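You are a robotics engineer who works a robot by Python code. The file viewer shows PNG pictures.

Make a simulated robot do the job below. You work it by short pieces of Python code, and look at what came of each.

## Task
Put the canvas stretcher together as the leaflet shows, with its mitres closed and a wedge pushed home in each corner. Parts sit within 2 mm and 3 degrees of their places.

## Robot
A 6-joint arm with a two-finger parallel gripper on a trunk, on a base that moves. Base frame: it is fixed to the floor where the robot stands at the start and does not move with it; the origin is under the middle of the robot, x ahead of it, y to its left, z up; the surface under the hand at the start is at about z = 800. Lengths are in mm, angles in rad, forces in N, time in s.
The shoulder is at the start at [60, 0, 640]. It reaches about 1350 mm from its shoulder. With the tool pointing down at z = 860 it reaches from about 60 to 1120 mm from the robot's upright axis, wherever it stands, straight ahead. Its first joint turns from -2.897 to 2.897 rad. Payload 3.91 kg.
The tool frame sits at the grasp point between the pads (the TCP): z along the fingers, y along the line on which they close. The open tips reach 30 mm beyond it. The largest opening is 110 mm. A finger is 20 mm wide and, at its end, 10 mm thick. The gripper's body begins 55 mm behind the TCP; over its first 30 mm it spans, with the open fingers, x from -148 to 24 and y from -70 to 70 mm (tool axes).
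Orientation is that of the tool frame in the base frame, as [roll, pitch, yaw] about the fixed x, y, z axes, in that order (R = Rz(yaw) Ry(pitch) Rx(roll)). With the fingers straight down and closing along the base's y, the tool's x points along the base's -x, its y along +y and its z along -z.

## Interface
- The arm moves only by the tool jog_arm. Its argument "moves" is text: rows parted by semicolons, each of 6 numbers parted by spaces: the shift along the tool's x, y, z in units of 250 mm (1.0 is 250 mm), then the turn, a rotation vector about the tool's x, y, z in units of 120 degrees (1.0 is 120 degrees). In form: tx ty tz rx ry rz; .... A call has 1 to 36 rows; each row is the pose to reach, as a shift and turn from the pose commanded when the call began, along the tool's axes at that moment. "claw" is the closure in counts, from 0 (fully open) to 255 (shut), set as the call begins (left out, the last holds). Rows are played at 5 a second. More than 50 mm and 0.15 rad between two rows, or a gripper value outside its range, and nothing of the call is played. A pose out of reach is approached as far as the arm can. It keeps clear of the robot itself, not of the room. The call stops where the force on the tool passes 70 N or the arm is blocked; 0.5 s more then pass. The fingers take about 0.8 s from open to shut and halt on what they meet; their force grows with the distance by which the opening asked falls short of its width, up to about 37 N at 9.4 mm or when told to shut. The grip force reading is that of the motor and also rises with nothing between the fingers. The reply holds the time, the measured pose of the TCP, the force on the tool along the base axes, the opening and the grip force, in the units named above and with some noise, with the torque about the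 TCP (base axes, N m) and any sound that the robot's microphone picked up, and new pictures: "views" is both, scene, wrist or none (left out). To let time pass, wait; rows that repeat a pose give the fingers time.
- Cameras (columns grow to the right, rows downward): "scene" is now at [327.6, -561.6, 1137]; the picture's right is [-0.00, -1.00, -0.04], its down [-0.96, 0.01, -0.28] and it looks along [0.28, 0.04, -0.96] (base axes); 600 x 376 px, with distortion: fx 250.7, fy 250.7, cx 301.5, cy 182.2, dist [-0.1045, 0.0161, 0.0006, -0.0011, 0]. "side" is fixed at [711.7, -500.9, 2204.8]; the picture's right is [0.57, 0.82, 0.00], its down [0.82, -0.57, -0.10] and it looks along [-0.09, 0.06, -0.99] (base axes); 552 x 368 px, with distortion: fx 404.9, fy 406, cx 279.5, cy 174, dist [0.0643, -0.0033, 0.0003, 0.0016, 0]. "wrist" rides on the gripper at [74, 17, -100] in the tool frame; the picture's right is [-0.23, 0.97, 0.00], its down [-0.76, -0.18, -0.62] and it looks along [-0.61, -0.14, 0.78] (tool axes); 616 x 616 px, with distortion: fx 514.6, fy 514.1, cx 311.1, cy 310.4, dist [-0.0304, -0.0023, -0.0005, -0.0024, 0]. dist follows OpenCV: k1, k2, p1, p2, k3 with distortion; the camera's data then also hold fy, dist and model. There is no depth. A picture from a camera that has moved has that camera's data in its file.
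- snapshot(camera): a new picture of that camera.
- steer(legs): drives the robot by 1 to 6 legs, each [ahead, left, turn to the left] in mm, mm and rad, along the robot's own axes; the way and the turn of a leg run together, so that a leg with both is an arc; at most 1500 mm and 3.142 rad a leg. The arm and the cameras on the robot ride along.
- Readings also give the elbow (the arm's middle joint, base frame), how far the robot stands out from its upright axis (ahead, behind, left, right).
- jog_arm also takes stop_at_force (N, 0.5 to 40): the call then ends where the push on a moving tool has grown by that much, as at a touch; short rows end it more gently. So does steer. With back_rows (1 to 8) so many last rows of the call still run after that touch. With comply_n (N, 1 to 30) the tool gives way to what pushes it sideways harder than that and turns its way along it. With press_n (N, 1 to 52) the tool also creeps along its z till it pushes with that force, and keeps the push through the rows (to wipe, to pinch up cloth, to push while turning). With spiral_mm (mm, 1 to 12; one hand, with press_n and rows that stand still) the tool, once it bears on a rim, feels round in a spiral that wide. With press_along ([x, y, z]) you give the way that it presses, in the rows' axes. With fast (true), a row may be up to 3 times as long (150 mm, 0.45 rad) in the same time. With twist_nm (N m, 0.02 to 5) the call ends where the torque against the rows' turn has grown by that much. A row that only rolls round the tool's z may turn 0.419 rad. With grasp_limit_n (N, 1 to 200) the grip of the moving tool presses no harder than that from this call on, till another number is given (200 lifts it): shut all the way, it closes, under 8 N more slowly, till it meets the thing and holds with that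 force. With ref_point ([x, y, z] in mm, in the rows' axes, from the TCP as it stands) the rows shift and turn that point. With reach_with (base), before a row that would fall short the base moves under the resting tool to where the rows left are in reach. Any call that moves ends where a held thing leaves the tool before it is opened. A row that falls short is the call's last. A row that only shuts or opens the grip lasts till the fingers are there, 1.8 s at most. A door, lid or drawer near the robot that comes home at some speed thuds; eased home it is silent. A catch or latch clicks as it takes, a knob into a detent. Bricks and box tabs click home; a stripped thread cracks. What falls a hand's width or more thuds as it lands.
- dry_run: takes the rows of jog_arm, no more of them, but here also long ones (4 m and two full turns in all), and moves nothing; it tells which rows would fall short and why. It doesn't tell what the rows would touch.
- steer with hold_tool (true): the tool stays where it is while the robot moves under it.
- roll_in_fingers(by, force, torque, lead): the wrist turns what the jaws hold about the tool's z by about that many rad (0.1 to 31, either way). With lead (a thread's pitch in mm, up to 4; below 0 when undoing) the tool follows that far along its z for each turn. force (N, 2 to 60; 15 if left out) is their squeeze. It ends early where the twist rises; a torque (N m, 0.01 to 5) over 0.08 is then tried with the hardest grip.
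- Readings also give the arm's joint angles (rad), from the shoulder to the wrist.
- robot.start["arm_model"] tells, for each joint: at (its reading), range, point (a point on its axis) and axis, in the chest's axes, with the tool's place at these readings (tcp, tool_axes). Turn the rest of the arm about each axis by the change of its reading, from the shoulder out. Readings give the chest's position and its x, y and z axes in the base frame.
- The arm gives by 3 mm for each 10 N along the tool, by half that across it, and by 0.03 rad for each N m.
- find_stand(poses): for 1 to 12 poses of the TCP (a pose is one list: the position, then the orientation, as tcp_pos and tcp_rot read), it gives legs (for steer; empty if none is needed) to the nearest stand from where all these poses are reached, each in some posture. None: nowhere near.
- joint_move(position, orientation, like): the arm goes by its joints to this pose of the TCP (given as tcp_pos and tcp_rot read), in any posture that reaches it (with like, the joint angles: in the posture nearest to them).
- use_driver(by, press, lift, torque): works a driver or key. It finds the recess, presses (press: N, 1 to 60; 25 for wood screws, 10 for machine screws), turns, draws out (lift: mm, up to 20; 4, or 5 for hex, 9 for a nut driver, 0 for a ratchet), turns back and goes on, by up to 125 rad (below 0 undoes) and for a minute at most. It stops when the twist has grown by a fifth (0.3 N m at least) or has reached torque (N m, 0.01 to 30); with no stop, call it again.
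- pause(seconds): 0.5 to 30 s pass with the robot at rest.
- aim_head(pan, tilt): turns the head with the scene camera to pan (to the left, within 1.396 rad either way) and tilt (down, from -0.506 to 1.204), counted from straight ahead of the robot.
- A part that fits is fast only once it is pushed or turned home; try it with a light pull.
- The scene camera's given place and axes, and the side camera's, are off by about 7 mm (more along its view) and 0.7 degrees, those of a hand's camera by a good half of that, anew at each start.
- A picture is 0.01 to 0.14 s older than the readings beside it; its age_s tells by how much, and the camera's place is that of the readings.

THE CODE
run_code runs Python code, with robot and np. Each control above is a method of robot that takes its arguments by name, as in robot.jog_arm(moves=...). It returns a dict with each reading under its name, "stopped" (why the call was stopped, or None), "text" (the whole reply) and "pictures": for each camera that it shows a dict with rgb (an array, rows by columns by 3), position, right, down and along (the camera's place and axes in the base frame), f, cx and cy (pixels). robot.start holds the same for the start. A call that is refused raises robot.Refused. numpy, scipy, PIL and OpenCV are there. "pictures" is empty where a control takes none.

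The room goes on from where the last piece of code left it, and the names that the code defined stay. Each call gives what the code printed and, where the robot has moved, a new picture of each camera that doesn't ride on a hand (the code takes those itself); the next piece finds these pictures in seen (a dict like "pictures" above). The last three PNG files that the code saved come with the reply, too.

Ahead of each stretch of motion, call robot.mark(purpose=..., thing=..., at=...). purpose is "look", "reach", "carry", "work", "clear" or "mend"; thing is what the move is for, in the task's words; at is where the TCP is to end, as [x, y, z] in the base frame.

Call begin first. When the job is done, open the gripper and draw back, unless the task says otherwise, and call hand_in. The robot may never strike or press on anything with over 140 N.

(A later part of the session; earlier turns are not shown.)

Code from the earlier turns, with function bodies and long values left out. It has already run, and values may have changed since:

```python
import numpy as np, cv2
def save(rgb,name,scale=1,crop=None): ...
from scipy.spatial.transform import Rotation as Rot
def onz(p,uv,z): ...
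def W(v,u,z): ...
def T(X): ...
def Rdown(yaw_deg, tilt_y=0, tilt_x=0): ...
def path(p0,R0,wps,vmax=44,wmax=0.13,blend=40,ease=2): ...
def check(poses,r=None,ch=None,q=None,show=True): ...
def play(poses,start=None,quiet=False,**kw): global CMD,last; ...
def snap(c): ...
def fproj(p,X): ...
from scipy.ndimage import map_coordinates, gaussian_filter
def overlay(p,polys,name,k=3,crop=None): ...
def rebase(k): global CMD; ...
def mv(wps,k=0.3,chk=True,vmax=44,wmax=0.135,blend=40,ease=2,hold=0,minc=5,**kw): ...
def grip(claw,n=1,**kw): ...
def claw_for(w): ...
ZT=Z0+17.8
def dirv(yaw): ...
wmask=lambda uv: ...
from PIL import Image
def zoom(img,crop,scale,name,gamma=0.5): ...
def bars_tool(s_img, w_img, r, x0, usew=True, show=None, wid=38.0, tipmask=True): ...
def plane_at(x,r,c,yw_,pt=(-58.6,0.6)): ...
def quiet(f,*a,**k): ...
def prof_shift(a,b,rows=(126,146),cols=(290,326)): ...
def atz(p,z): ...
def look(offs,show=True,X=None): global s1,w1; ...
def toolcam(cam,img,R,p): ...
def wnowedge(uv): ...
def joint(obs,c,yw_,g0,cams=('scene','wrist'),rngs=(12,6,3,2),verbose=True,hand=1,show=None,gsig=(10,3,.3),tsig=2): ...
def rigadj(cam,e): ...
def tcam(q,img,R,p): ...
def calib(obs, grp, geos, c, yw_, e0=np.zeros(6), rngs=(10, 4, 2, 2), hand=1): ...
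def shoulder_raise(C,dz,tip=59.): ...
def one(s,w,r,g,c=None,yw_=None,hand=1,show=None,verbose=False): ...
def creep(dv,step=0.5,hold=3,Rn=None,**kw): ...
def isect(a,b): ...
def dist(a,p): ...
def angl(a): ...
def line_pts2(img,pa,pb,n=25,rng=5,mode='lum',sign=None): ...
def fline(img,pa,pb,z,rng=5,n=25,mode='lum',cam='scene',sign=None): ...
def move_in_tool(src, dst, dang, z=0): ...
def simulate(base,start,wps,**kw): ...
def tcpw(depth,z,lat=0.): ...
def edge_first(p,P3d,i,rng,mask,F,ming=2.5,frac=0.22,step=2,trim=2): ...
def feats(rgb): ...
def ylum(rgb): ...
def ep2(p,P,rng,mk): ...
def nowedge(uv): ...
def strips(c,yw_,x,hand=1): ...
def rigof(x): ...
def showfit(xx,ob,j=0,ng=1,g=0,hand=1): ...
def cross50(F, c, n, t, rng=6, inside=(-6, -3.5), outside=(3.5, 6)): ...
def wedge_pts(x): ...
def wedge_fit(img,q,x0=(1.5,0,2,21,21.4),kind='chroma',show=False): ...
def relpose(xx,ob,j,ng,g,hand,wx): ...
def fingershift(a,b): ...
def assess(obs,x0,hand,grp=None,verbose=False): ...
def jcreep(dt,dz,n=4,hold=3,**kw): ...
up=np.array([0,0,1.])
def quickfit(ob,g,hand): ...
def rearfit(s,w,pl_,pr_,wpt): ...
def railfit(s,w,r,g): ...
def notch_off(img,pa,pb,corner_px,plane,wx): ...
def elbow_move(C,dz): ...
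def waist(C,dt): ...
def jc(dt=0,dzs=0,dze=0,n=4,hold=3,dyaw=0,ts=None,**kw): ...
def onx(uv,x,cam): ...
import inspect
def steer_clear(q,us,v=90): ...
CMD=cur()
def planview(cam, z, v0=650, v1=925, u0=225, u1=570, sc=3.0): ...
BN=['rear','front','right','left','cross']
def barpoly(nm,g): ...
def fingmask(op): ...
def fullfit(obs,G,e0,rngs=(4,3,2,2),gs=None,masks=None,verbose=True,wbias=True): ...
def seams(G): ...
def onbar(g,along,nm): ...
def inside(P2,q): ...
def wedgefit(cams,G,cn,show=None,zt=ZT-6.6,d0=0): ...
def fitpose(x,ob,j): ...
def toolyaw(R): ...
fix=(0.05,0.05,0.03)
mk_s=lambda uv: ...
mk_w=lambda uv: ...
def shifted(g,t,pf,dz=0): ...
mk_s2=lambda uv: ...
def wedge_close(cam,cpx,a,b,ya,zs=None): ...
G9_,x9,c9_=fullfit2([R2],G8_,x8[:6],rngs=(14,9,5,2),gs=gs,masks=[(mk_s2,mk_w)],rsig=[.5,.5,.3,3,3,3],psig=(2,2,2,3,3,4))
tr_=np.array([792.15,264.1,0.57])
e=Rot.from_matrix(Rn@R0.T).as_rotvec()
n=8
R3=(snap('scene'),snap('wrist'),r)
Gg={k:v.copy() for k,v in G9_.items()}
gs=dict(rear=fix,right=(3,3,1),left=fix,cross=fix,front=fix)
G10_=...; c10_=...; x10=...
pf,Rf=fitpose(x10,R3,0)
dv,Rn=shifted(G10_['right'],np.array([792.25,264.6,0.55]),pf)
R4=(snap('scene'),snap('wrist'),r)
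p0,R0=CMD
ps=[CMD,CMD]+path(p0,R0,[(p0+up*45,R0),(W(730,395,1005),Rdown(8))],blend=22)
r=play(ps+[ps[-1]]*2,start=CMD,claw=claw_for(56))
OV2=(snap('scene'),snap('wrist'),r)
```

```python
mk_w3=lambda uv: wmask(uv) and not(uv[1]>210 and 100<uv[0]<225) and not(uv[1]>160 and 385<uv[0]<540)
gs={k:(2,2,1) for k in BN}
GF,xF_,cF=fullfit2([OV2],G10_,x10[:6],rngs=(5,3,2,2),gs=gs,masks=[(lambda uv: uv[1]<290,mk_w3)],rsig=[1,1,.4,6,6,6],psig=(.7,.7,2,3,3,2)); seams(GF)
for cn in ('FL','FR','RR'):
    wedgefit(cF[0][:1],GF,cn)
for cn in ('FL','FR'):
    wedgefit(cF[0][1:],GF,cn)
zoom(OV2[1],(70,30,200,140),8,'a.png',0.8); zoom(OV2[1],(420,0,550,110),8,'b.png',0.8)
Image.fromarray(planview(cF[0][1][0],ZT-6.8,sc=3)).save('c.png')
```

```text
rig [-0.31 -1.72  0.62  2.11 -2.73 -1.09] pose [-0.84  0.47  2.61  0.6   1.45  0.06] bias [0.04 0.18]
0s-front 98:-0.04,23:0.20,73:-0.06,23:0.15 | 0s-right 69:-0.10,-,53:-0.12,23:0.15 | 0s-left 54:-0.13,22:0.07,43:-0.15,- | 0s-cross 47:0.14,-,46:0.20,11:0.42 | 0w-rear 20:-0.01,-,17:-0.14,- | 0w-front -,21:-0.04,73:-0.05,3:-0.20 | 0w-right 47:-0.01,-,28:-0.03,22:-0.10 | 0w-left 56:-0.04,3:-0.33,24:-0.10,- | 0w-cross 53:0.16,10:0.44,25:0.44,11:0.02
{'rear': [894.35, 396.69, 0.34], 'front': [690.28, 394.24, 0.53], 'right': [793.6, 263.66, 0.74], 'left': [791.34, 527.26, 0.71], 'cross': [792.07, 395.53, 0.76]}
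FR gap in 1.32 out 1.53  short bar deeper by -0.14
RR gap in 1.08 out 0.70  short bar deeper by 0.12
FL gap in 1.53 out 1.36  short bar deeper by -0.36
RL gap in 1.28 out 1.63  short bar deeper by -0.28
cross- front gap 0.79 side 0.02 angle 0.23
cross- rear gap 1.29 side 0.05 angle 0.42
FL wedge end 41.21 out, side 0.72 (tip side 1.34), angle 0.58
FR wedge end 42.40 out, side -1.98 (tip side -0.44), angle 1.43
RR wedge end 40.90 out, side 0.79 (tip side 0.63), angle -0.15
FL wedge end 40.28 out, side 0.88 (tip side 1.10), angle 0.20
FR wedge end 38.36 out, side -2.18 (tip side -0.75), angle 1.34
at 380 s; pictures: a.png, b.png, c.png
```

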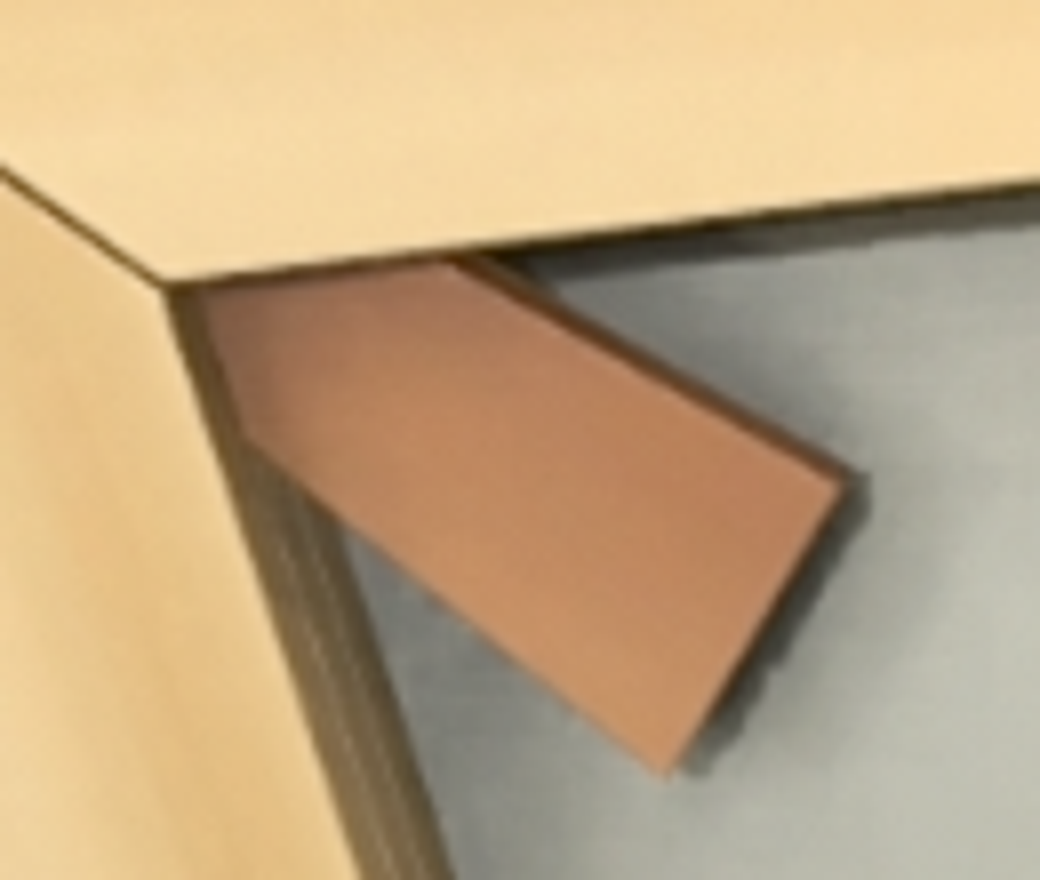

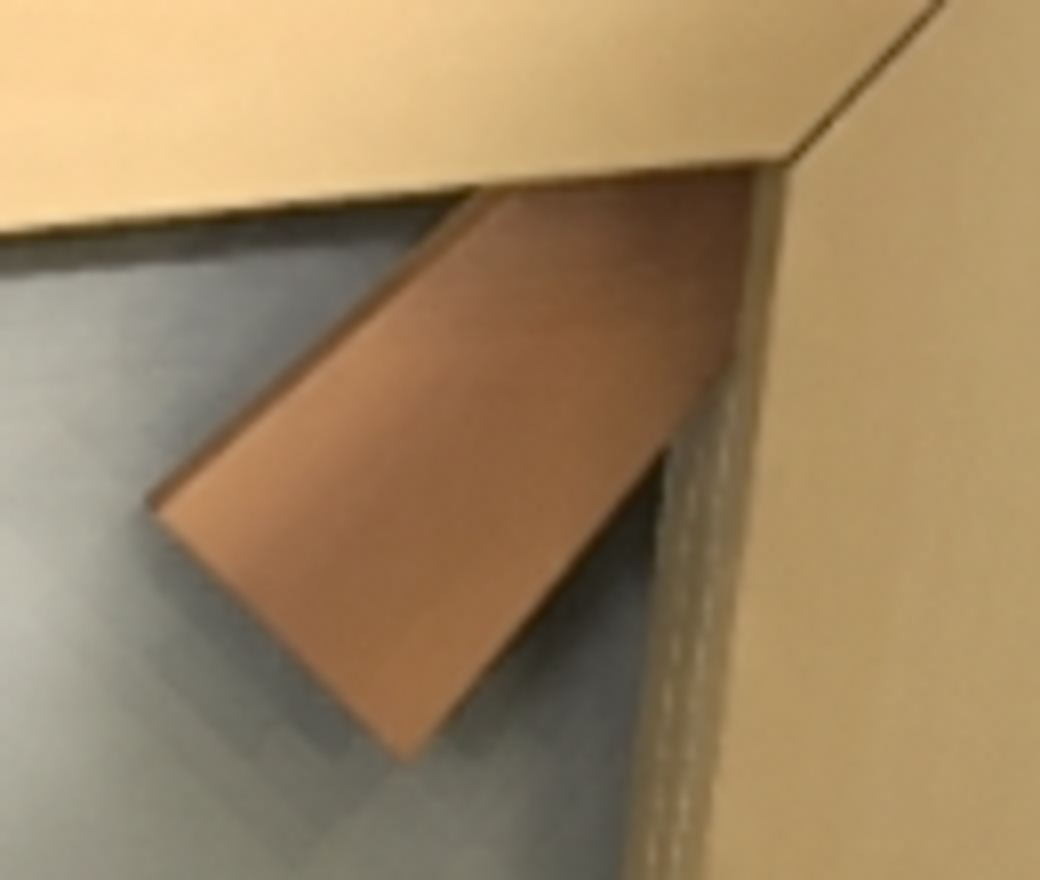

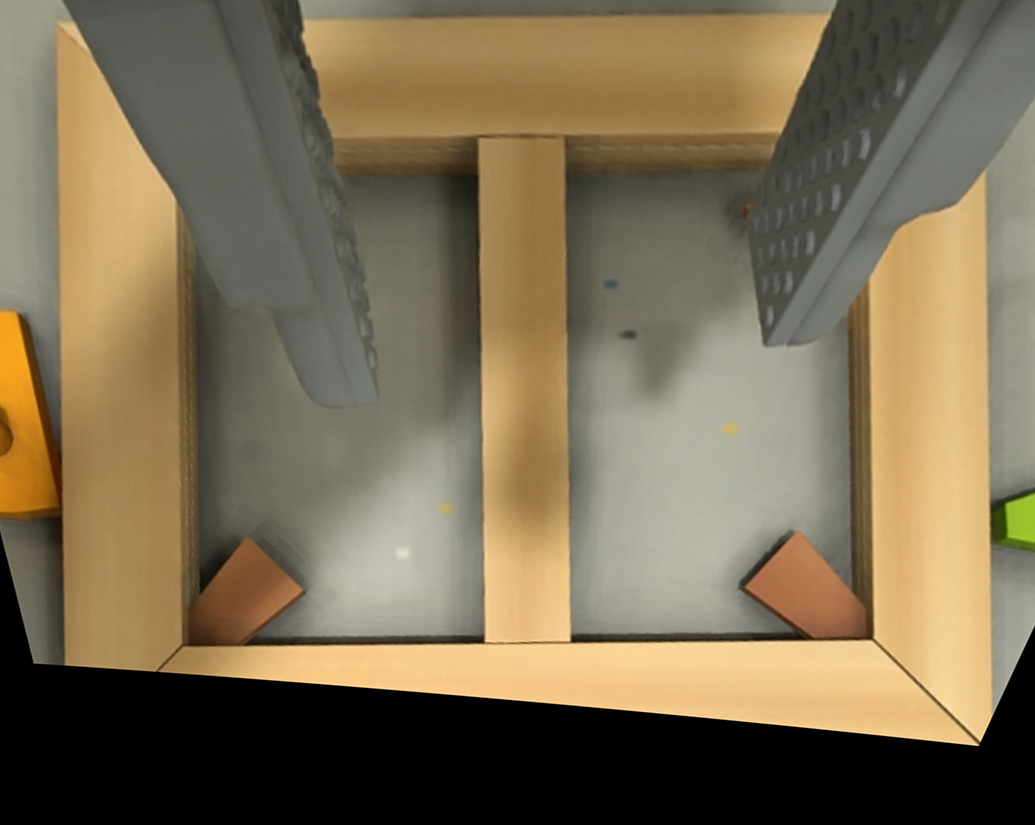

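```python
src=inspect.getsource(fullfit).replace("xp=x.copy(); xp[:6]=0","xp=x.copy(); xp[:6]=0 if rsig is None else e0").replace("wbias=True","rsig=None,psig=(.7,.7,2,3,3,2)").replace("np.r_[[2,2,1,10,10,10],","np.r_[rsig or [2,2,1,10,10,10],").replace("np.tile([.7,.7,2,3,3,2],n)","np.tile(psig,n)").replace("def fullfit","def fullfit3").replace("trim=4) for i in range(4)]","trim=4) for i in (0,2)]")
exec(src)
gs=dict(rear=(2,.1,1),front=(2,.1,1),right=(.1,2,1),left=(.1,2,1),cross=(.1,2,1))
GF,xF_,cF=fullfit3([OV2],G10_,x10[:6],rngs=(5,3,2,2),gs=gs,masks=[(lambda uv: uv[1]<290,mk_w3)],rsig=[1,1,.4,6,6,6],psig=(.7,.7,2,3,3,2)); seams(GF)
cw_=cF[0][1][0]; cs_=cF[0][0][0]
o=lambda p,c:(c[0]+p[0]/8-0.5,c[1]+p[1]/8-0.5)
print('FR'); wedge_close(cw_,o((165,285),(70,30)),o((840,488),(70,30)),o((665,778),(70,30)),-135+0.55)
print('FL'); wedge_close(cw_,o((790,165),(420,0)),o((157,515),(420,0)),o((405,765),(420,0)),135+0.55)
def seamw(cam,a,b,dark=0.12):
    Y=(np.asarray(cam['rgb']).astype(float)/255)**2.2; Y=Y.mean(2); out=[]
    d=(b-a)/np.linalg.norm(b-a); n=np.array([-d[1],d[0]]); ss=np.arange(-4,4.01,0.1)
    for t in np.linspace(0.1,0.9,17):
        q=a+(b-a)*t; X=np.array([W(*(q+n*s),ZT) for s in ss]); uv=fproj(cam,X)
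        if uv.min()<1 or uv[:,0].max()>Y.shape[1]-2 or uv[:,1].max()>Y.shape[0]-2: continue
        pr=map_coordinates(Y,[uv[:,1],uv[:,0]],order=1); bg=np.interp(ss,[-3.5,3.5],[pr[:10].mean(),pr[-10:].mean()]); out.append((1-pr/bg).sum()*0.1/(1-dark))
    return np.round([np.median(out),len(out)],2) if out else None
Pf=np.array([T(q)[:2] for q in barpoly('front',GF['front'])]); Pc=np.array([T(q)[:2] for q in barpoly('cross',GF['cross'])])
for cam,nm in ((cw_,'wrist'),(cs_,'scene')):
    print(nm,'FR',seamw(cam,Pf[2],Pf[1]),'FL',seamw(cam,Pf[3],Pf[0]),'cross front',seamw(cam,Pc[3],Pc[0]),'cross rear',seamw(cam,Pc[1],Pc[2]))
zoom(OV2[0],(130,110,260,210),8,'a.png',0.8); zoom(OV2[0],(350,135,470,240),8,'b.png',0.8)
```

```text
rig [ 0.69 -1.64 -0.07  1.85 -1.76 -1.11] pose [-0.21  0.18  0.04  0.73  1.51  0.01] bias [-0.09 -0.1 ]
0s-front 98:-0.02,-,73:-0.05,- | 0s-right 69:-0.02,-,53:-0.05,- | 0s-left 55:-0.08,-,43:-0.12,- | 0s-cross 47:0.19,-,46:0.23,- | 0w-rear 19:-0.06,-,17:-0.28,- | 0w-front -,-,73:-0.02,- | 0w-right 47:-0.04,-,28:-0.03,- | 0w-left 55:-0.03,-,24:-0.10,- | 0w-cross 53:0.14,-,26:0.36,-
{'rear': [892.97, 396.68, 0.34], 'front': [690.63, 394.48, 0.53], 'right': [792.25, 264.87, 0.76], 'left': [789.7, 526.15, 0.71], 'cross': [790.42, 395.53, 0.75]}
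FR gap in -0.55 out -0.33  short bar deeper by 0.37
RR gap in 0.17 out -0.23  short bar deeper by -0.73
FL gap in -0.82 out -0.99  short bar deeper by 0.10
RL gap in 0.70 out 1.05  short bar deeper by -1.26
cross- front gap -1.20 side -0.18 angle 0.22
cross- rear gap 1.55 side 0.04 angle 0.41
FR
z 6.3 width 25.61 out 41.44 side -1.55 angle 0.98
z 6.8 width 25.66 out 41.43 side -1.35 angle 0.98
z 7.3 width 25.70 out 41.42 side -1.14 angle 0.98
FL
z 6.3 width 25.69 out 40.28 side 0.56 angle 0.14
z 6.8 width 25.73 out 40.30 side 0.38 angle 0.14
z 7.3 width 25.78 out 40.31 side 0.19 angle 0.14
wrist FR [ 1.07 14.  ] FL [0.78 1.  ] cross front [ 0.41 17.  ] cross rear [ 0.93 17.  ]
scene FR [ 1.14 17.  ] FL [ 0.45 17.  ] cross front [ 0.82 17.  ] cross rear None
at 380 s; pictures: a.png, b.png
```

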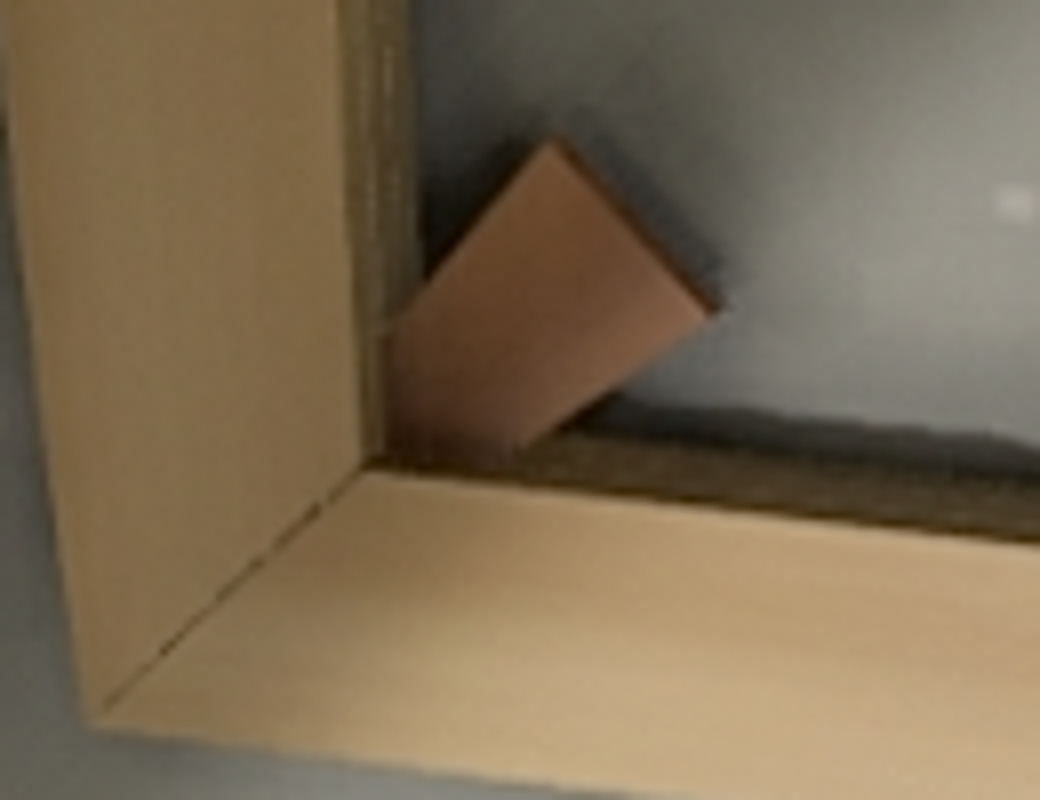

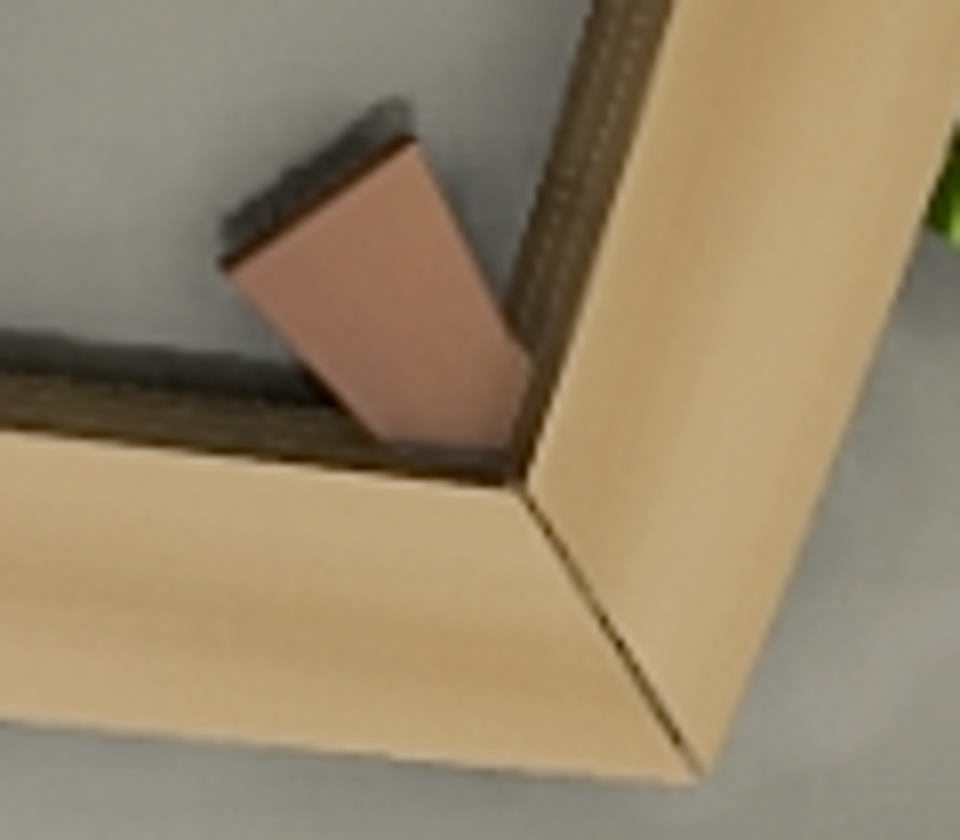

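```python
GN_=dict(rear=np.array([892.0,396.6,0.5]),front=np.array([689.6,394.5,0.52]),right=np.array([792.25,264.6,0.6]),left=np.array([789.7,526.7,0.68]),cross=np.array([790.8,395.6,0.6]))
Pf=np.array([T(q)[:2] for q in barpoly('front',GN_['front'])]); print(Pf)
icn=Pf[2]; dg=dirv(-135+0.55)
tcp_=W(icn[0],icn[1],872)+dg*7.2; Rg=Rdown(-45+0.55)
robot.mark(purpose='work',thing='wedge (front-right corner)',at=[float(a) for a in atz(tcp_,833.3)])
r=mv([(tcp_+up*28,Rg),(tcp_,Rg)],claw=claw_for(106),hold=2,blend=25)
S1_=(snap('scene'),snap('wrist'),r)
save(S1_[0]['rgb'],'s.png',2); save(S1_[1]['rgb'],'w.png',1.5)
```

```text
[[669.239 544.321]
 [671.962 244.334]
 [709.616 282.677]
 [707.583 506.668]]
n 12 ikerr 0.0 dq 0.11 q [0.79, 0.34, 0.0, 1.5, 0.0, 1.29, -0.03] {'leaf1': (154, 'wrist', 8), 'leaf2': (534, 'head', 8), 'box': (358, 'head', 8), 'edge': (156, 'upper', 9), 'wall': (115, 'head', 0)} elbow [ 330.194  665.14  1182.461]
t 383.0 stop: None | tcp [704.48  277.876 872.7  ] F [ 0.149  0.167 -1.6  ] tq [-0.01, -0.0, -0.01] open 106.3 grip 0.2 q [0.789, 0.339, 0.0, 1.503, 0.003, 1.295, -0.03]
   > mean force: [-0.39, -0.19, -0.16]
   > joints allow a turn about the tool's z of: [2.967, -2.967]
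   off by [-0.094  0.339  0.7  ] [ 0.454 -3.243  2.423]
at 383 s; pictures: scene, side, s.png, w.png
```

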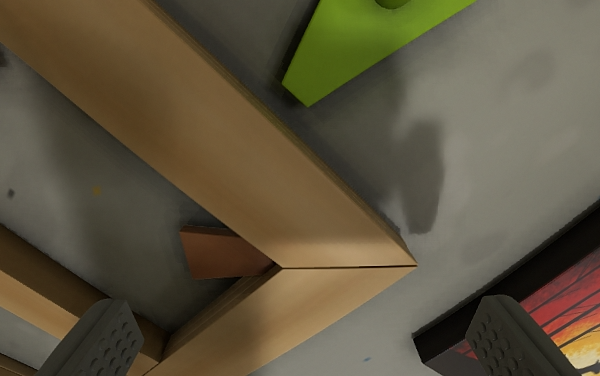

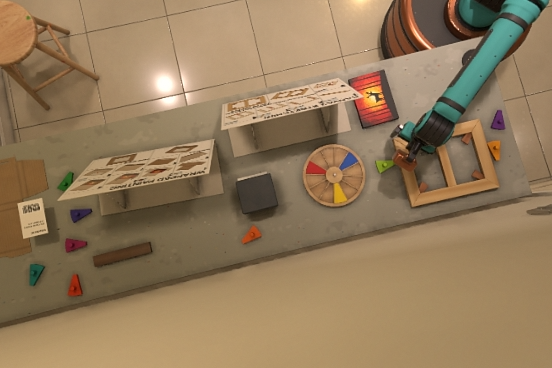

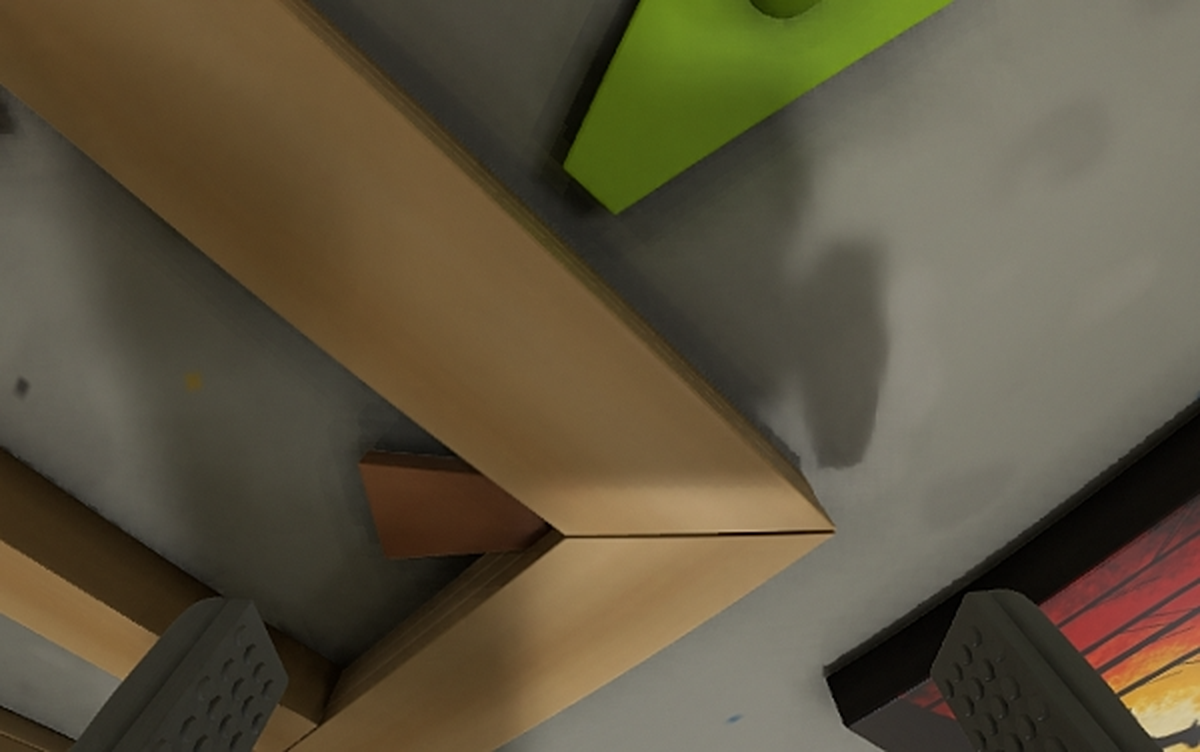

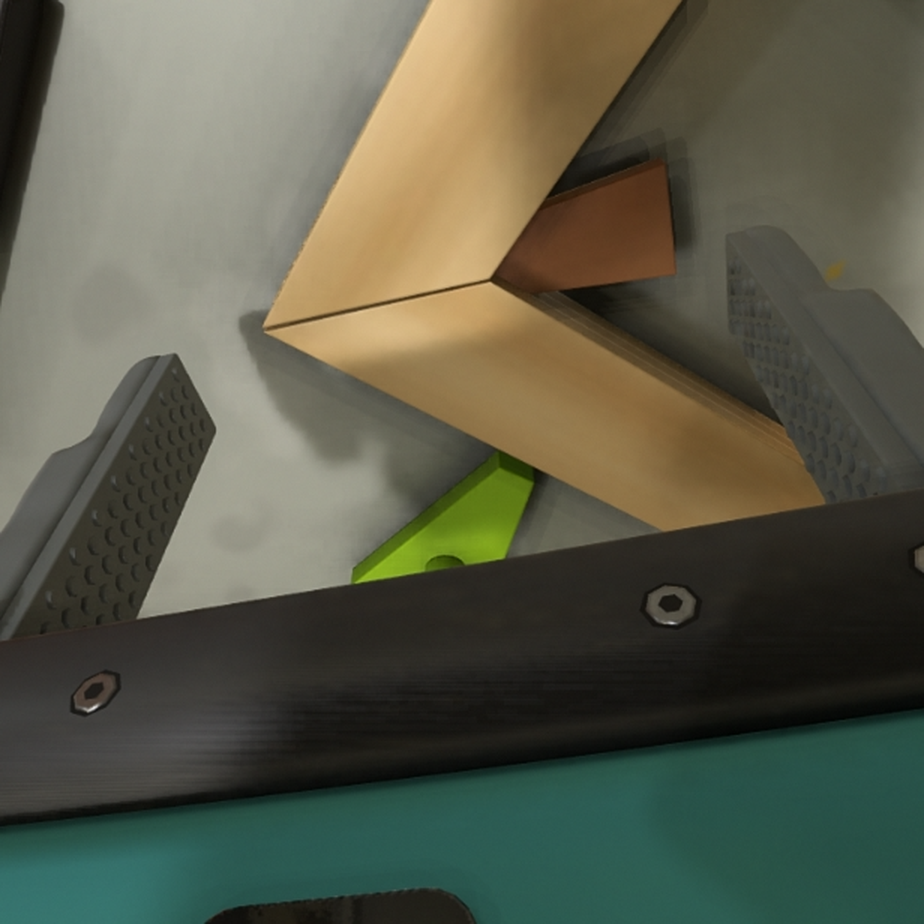

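```python
mk_all=lambda uv: not(uv[1]>290 and (uv[0]<150 or uv[0]>460))
mk_w4=lambda uv: wmask(uv) and not(uv[1]>230 and uv[0]<150) and not(uv[1]>145 and uv[0]>478)
gs=dict(rear=fix,front=(.5,.1,.2),right=(.1,.5,.2),left=fix,cross=(.1,.5,.3))
GS,xs,cS=fullfit3([S1_],GN_,xF_[:6],rngs=(9,5,3,2),gs=gs,masks=[(mk_all,mk_w4)],rsig=[1,1,.4,6,6,6],psig=(2,2,2,3,3,4))
pf,Rf=fitpose(xs,S1_,0); print(T(pf),toolyaw(Rf))
cw_=cS[0][1][0]
def intool(cam,uv,z): return np.round(Rf.T@(np.ravel(onz(cam,uv,z))-pf),2)
k=1/1.5
for nm,uv,z in (('inner',(492*k-.17,280*k-.17),ZT),('outer',(264*k-.17,329*k-.17),ZT),('w1',(665*k-.17,165*k-.17),ZT-6.8),('w2',(675*k-.17,274*k-.17),ZT-6.8)): print(nm,intool(cw_,uv,z))
for nm,uv,z in (('inner',(282.2,268.2),ZT),('outer',(417,265.5),ZT),('w1',(179,230.7),ZT-6.8),('w2',(192.5,278.5),ZT-6.8)): print(nm,intool(cS[0][0][0],uv,z))
zoom(S1_[1],(160,90,470,240),4,'w.png',0.8)
```

```text
rig [-0.23 -0.63 -0.    1.01  1.44 -0.48] pose [-1.21 -0.41 -0.24  2.02  0.27 -1.36] bias [ 0.08 -0.04]
0s-front 33:-0.03,-,36:-0.02,- | 0s-right 41:0.04,-,38:0.05,- | 0s-cross 6:-0.02,-,-,- | 0w-front 25:0.04,-,20:0.02,- | 0w-right 13:-0.06,-,11:-0.06,-
{'rear': [892.0, 396.6, 0.5], 'front': [689.66, 394.5, 0.48], 'right': [792.25, 264.79, 0.68], 'left': [789.7, 526.7, 0.68], 'cross': [790.8, 395.46, 0.65]}
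[703.504 277.047 872.462] -44.38945685204016
inner [-0.53  9.07 54.59]
outer [ -0.38 -44.66  54.42]
w1 [13.67 49.66 61.52]
w2 [-11.73  50.05  61.52]
inner [-0.18  8.61 54.59]
outer [ -0.13 -44.93  54.42]
w1 [-12.81  49.97  61.52]
w2 [12.55 49.43 61.52]
at 383 s; pictures: w.png
```

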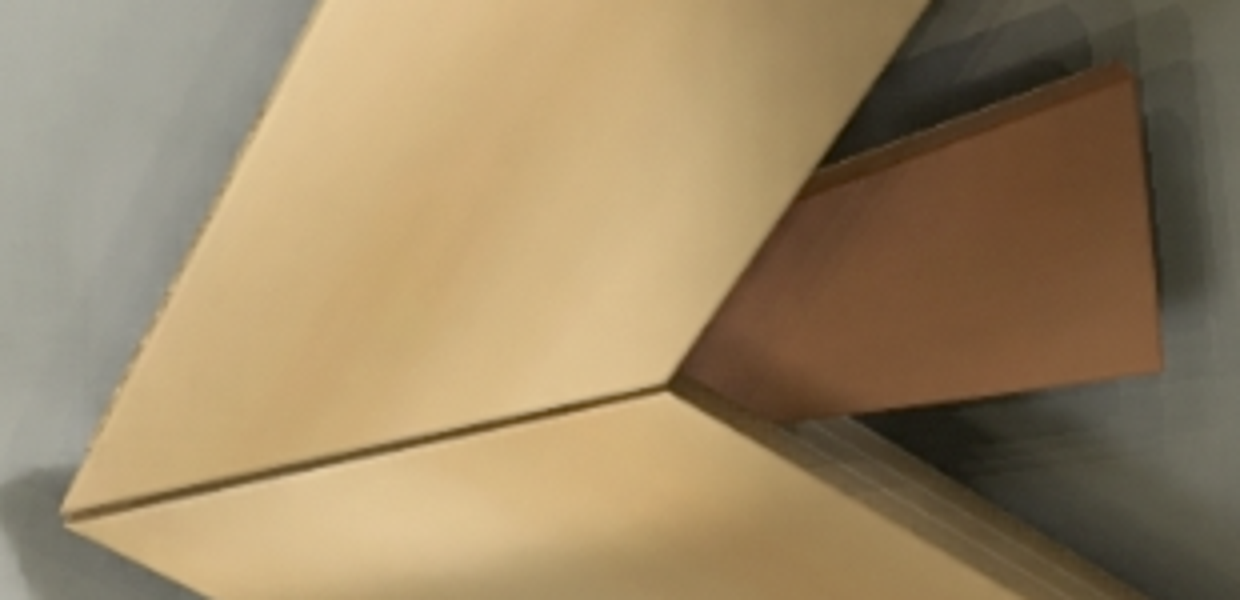

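```python
dv=Rf[:,1]*1.7+Rf[:,0]*(-0.1); dv[2]=833.3-pf[2]
tg=(CMD[0]+dv,CMD[1])
robot.mark(purpose='work',thing='wedge (front-right corner)',at=[float(a) for a in tg[0]])
r=mv([tg],vmax=13,hold=3,k=0)
S2_=(snap('scene'),snap('wrist'),r)
gs={k:fix for k in BN}
_,xs2,cS2=fullfit3([S2_],GS,xs[:6],rngs=(12,7,4,2),gs=gs,masks=[(mk_all,mk_w4)],rsig=[.4,.4,.2,2,2,2],psig=(2,2,2,3,3,4))
pf,Rf=fitpose(xs2,S2_,0); print(T(pf),toolyaw(Rf))
Pr=barpoly('right',GS['right']); Pf3=barpoly('front',GS['front'])
print(np.round((Pf3[[2,1]]-pf)@Rf,2),np.round((Pr[[3,0]]-pf)@Rf,2))
save(S2_[1]['rgb'],'w.png',1.5)
```

```text
n 9 ikerr 0.0 dq 0.02 q [0.79, 0.36, 0.0, 1.55, 0.0, 1.23, -0.03] {'leaf1': (154, 'wrist', 0), 'leaf2': (535, 'head', 0), 'box': (358, 'head', 0), 'edge': (152, 'upper', 4), 'wall': (158, 'head', 2)} elbow [ 335.85   659.498 1178.993]
t 384.8 stop: None | tcp [704.481 278.415 832.7  ] F [ 0.018 -0.316  0.2  ] tq [0.0, 0.02, -0.02] open 106.3 grip 0.1 q [0.787, 0.354, 0.0, 1.555, 0.003, 1.227, -0.03]
   > mean force: [0.07, -0.1, -0.2]
   > joints allow a turn about the tool's z of: [2.967, -2.967]
   off by [-1.325 -0.369 -0.348] [ 0.318 -2.27   1.696]
rig [-0.45 -0.86  0.02  1.3   1.31 -0.64] pose [-0.73 -0.46  0.26  3.49 -1.44 -0.05] bias [-0.09 -0.09]
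0s-right 23:0.02,-,20:-0.01,- | 0w-front 26:0.06,-,16:0.10,- | 0w-right 8:-0.24,-,7:-0.14,-
{'rear': [892.0, 396.6, 0.5], 'front': [689.66, 394.5, 0.48], 'right': [792.25, 264.79, 0.69], 'left': [789.7, 526.7, 0.68], 'cross': [790.8, 395.46, 0.65]}
[703.978 277.717 832.964] -44.31431941332482
[[ -0.58   7.39  15.11]
 [ -0.38 -46.35  14.82]] [[ -0.78   7.79  15.11]
 [ -0.78 -45.95  14.82]]
at 385 s; pictures: scene, side, w.png
```

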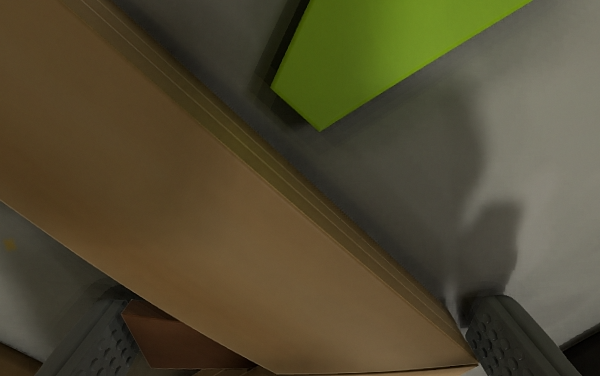

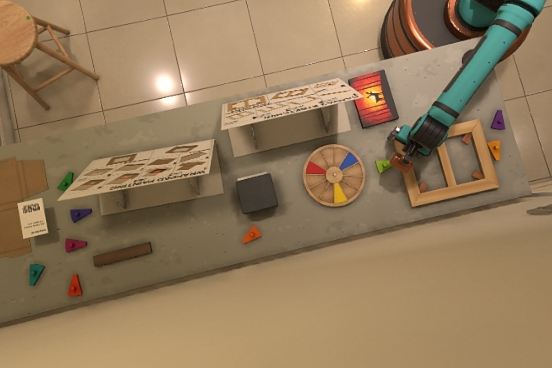

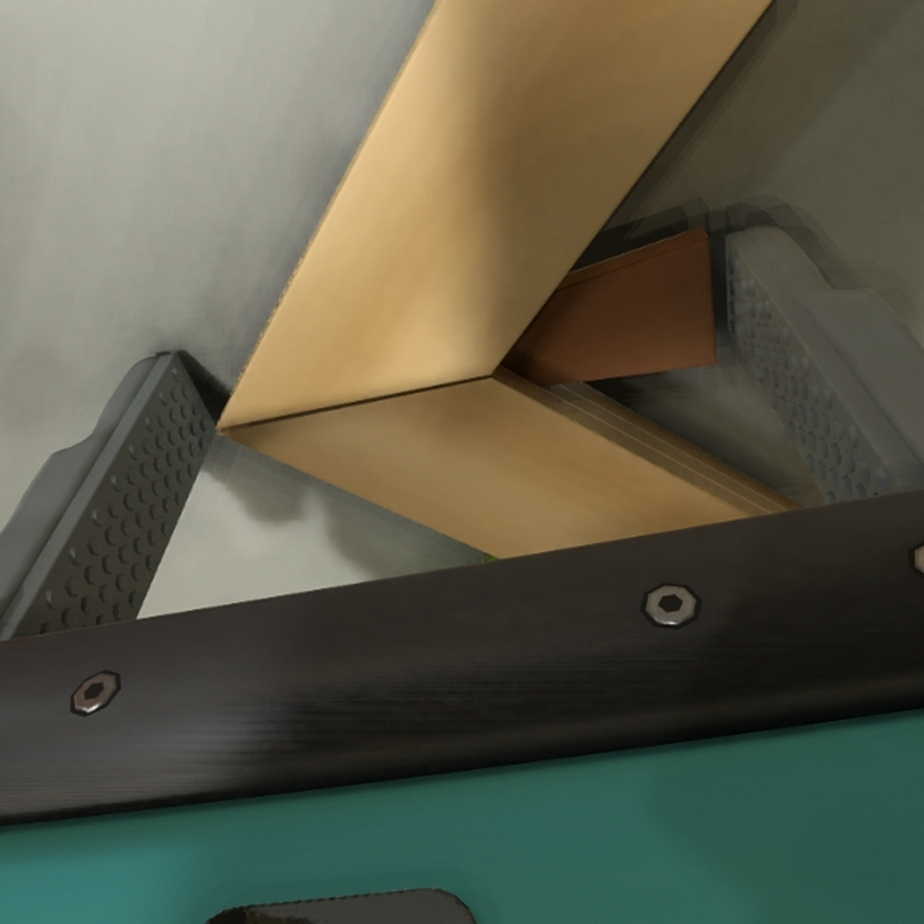

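```python
cw_=cS2[0][1][0]
for nm,uv,z in (('inner',(494*k-.17,376*k-.17),ZT),('outer',(218*k-.17,430*k-.17),ZT),('w1',(709*k-.17,238*k-.17),ZT-6.8),('w2',(717*k-.17,364*k-.17),ZT-6.8)): print(nm,intool(cw_,uv,z))
p0,R0=CMD; pn=p0+Rf[:,1]*np.array([1,1,0])*0.45
r=play([(pn,R0)]*3,start=CMD,claw=claw_for(99))
r=grip(255,n=2,grasp_limit_n=15); print(r['text'])
S3_=(snap('scene'),snap('wrist'),r)
save(S3_[1]['rgb'],'w.png',1.5)
```

```text
inner [-0.7   8.3  15.11]
outer [ -0.35 -45.36  14.83]
w1 [13.71 49.12 22.14]
w2 [-12.    49.63  22.13]
t 385.8 stop: None | tcp [705.596 278.858 832.5  ] F [-0.486 -1.484 -0.2  ] tq [-0.01, -0.01, -0.02] open 99.6 grip 0.1 q [0.785, 0.354, 0.0, 1.555, 0.003, 1.23, -0.028]
   > mean force: [0.01, 0.01, 0.16]
   > joints allow a turn about the tool's z of: [2.967, -2.967]
t 391.2 stop: None | tcp [704.63  278.582 833.4  ] F [ 0.258 -0.651  1.8  ] tq [-0.03, -0.01, -0.11] open 92.6 grip 13.1 q [0.785, 0.351, 0.0, 1.559, 0.003, 1.222, -0.024]
   > mean force: [0.23, -1.49, 1.48]
   > joints allow a turn about the tool's z of: [2.967, -2.967]
time_s: 391.2
tcp_pos: [757.7, -1.3, 833.4]
tcp_rot: [3.14, 0.004, 1.986]
wrist_force: [0.0, -0.7, 1.8]
mean force: [0.23, -1.49, 1.48]
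wrist_torque: [-0.03, 0.0, -0.11]
opening: 92.6
grip_force: 13.1
joint angles: [0.785, 0.351, 0.0, 1.559, 0.003, 1.222, -0.024]
elbow: [553.2, 496.7, 1178.8]
joints allow a turn about the tool's z of: [2.967, -2.967]
robot x, y, heading: [404.4, 745.0, -0.392]
stands out: [720.0, 305.0, 305.0, 657.0]
chest position: [458.9, 720.2, 639.9]
chest axes: [[0.9239, -0.3826, -0.0035], [0.3827, 0.9239, 0.0026], [0.0023, -0.0038, 1.0]]
head pan, tilt: [0.0, 0.4]
at 392 s; pictures: scene, side, w.png
```

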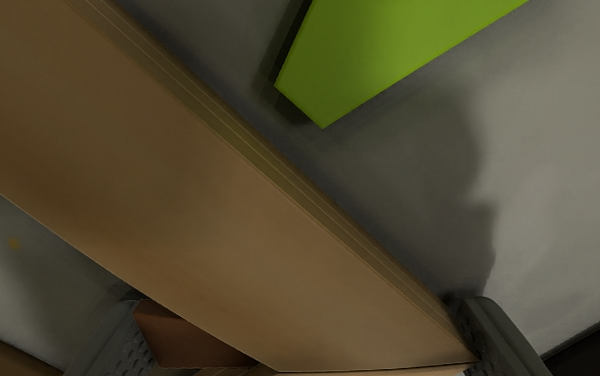

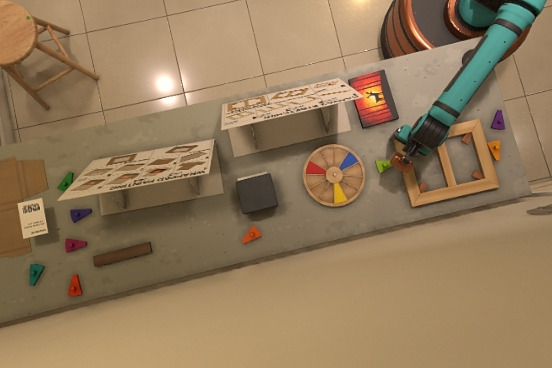

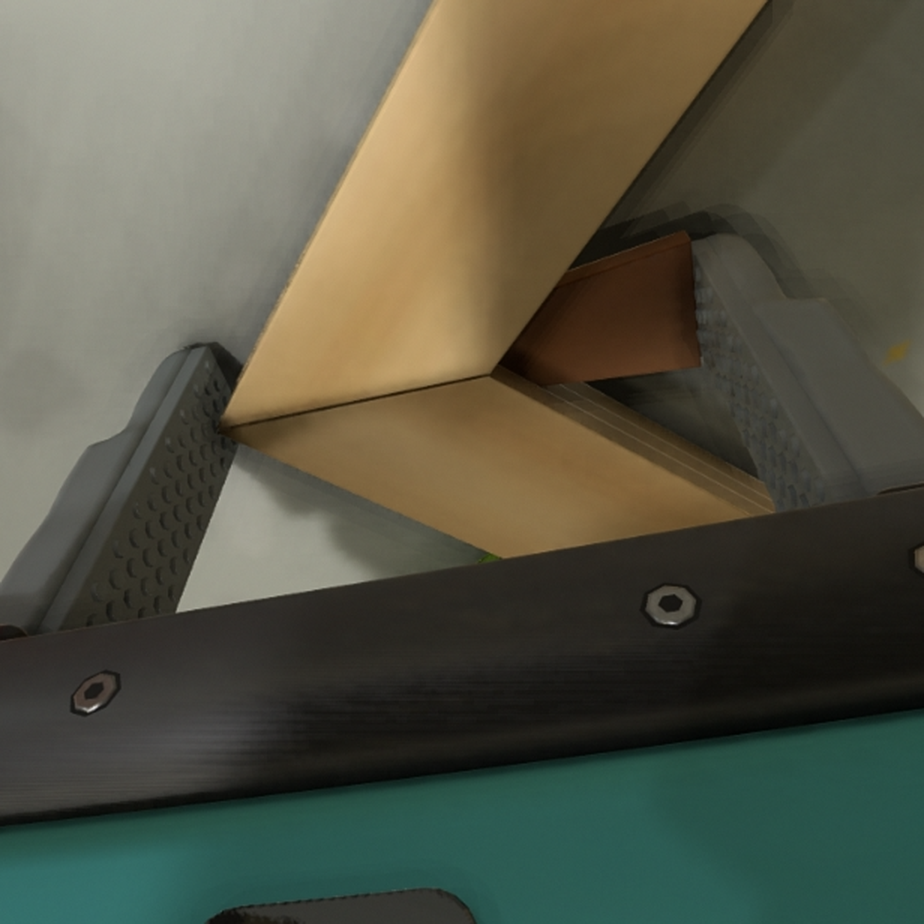

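```python
r=grip(claw_for(106),n=1)
S4_=(snap('scene'),snap('wrist'),r)
gs=dict(rear=fix,front=(.5,.1,.2),right=(.1,.5,.2),left=fix,cross=fix)
GS4,xs4,cS4=fullfit3([S4_],GS,xs2[:6],rngs=(7,4,2),gs=gs,masks=[(mk_all,mk_w4)],rsig=[.4,.4,.2,2,2,2],psig=(2,2,2,3,3,4))
zoom(S4_[1],(130,130,500,320),3,'w4.png',0.8)
print([np.round(T(onz(cF[0][0][0],uv,808)).ravel()[:2],1).tolist() for uv in ((110,155),(64,137),(72,197),(84,201))])
icn=Pf[3]; dg=dirv(135+0.55)
tcp_=W(icn[0],icn[1],872)+dg*7.2; Rg=Rdown(-135+0.55); p0,R0=CMD
wps=[(p0+up*40,R0),(W(715,380,915),Rdown(-85)),(tcp_+up*25,Rg),(tcp_,Rg)]
robot.mark(purpose='work',thing='wedge (front-left corner)',at=[float(a) for a in atz(tcp_,833.3)])
r=mv(wps,hold=2,blend=22)
T1_=(snap('scene'),snap('wrist'),r)
save(T1_[0]['rgb'],'s.png',2); save(T1_[1]['rgb'],'w.png',1.5)
```

```text
t 394.3 stop: None | tcp [705.338 279.508 832.3  ] F [-0.335 -0.241  0.7  ] tq [0.01, -0.03, -0.01] open 106.4 grip 0.0 q [0.785, 0.353, 0.0, 1.559, 0.003, 1.223, -0.024]
   > mean force: [-0.09, -0.35, 0.59]
   > joints allow a turn about the tool's z of: [2.967, -2.967]
rig [-0.53 -0.94  0.06  1.02  0.65 -1.39] pose [-1.49 -0.76  0.61  1.87 -2.61 -0.11] bias [ 0.02 -0.03]
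0s-right 23:0.01,-,20:-0.00,- | 0w-front 26:0.04,-,16:0.09,- | 0w-right 8:-0.14,-,7:-0.10,-
{'rear': [892.0, 396.6, 0.5], 'front': [689.73, 394.5, 0.51], 'right': [792.25, 264.87, 0.66], 'left': [789.7, 526.7, 0.68], 'cross': [790.8, 395.46, 0.65]}
[[709.7, 575.7], [722.5, 622.5], [657.0, 628.6], [654.2, 615.1]]
n 18 ikerr 0.0 dq 0.15 q [0.53, 0.1, 0.0, 1.83, 0.0, 1.21, 1.8] {'leaf1': (157, 'wrist', 0), 'leaf2': (538, 'head', 1), 'box': (359, 'head', 0), 'edge': (153, 'upper', 0), 'wall': (157, 'head', 0)} elbow [ 250.265  785.493 1225.657]
t 398.0 stop: None | tcp [701.657 512.732 872.   ] F [ 0.185 -0.465  0.3  ] tq [0.02, -0.0, -0.04] open 106.4 grip 0.0 q [0.531, 0.096, 0.0, 1.829, 0.002, 1.213, 1.799]
   > mean force: [0.02, 0.08, -0.23]
   > joints allow a turn about the tool's z of: [1.222, -4.712]
   off by [-0.786  1.022  0.   ] [1.829 0.438 1.218]
at 398 s; pictures: scene, side, w4.png, s.png, w.png
```

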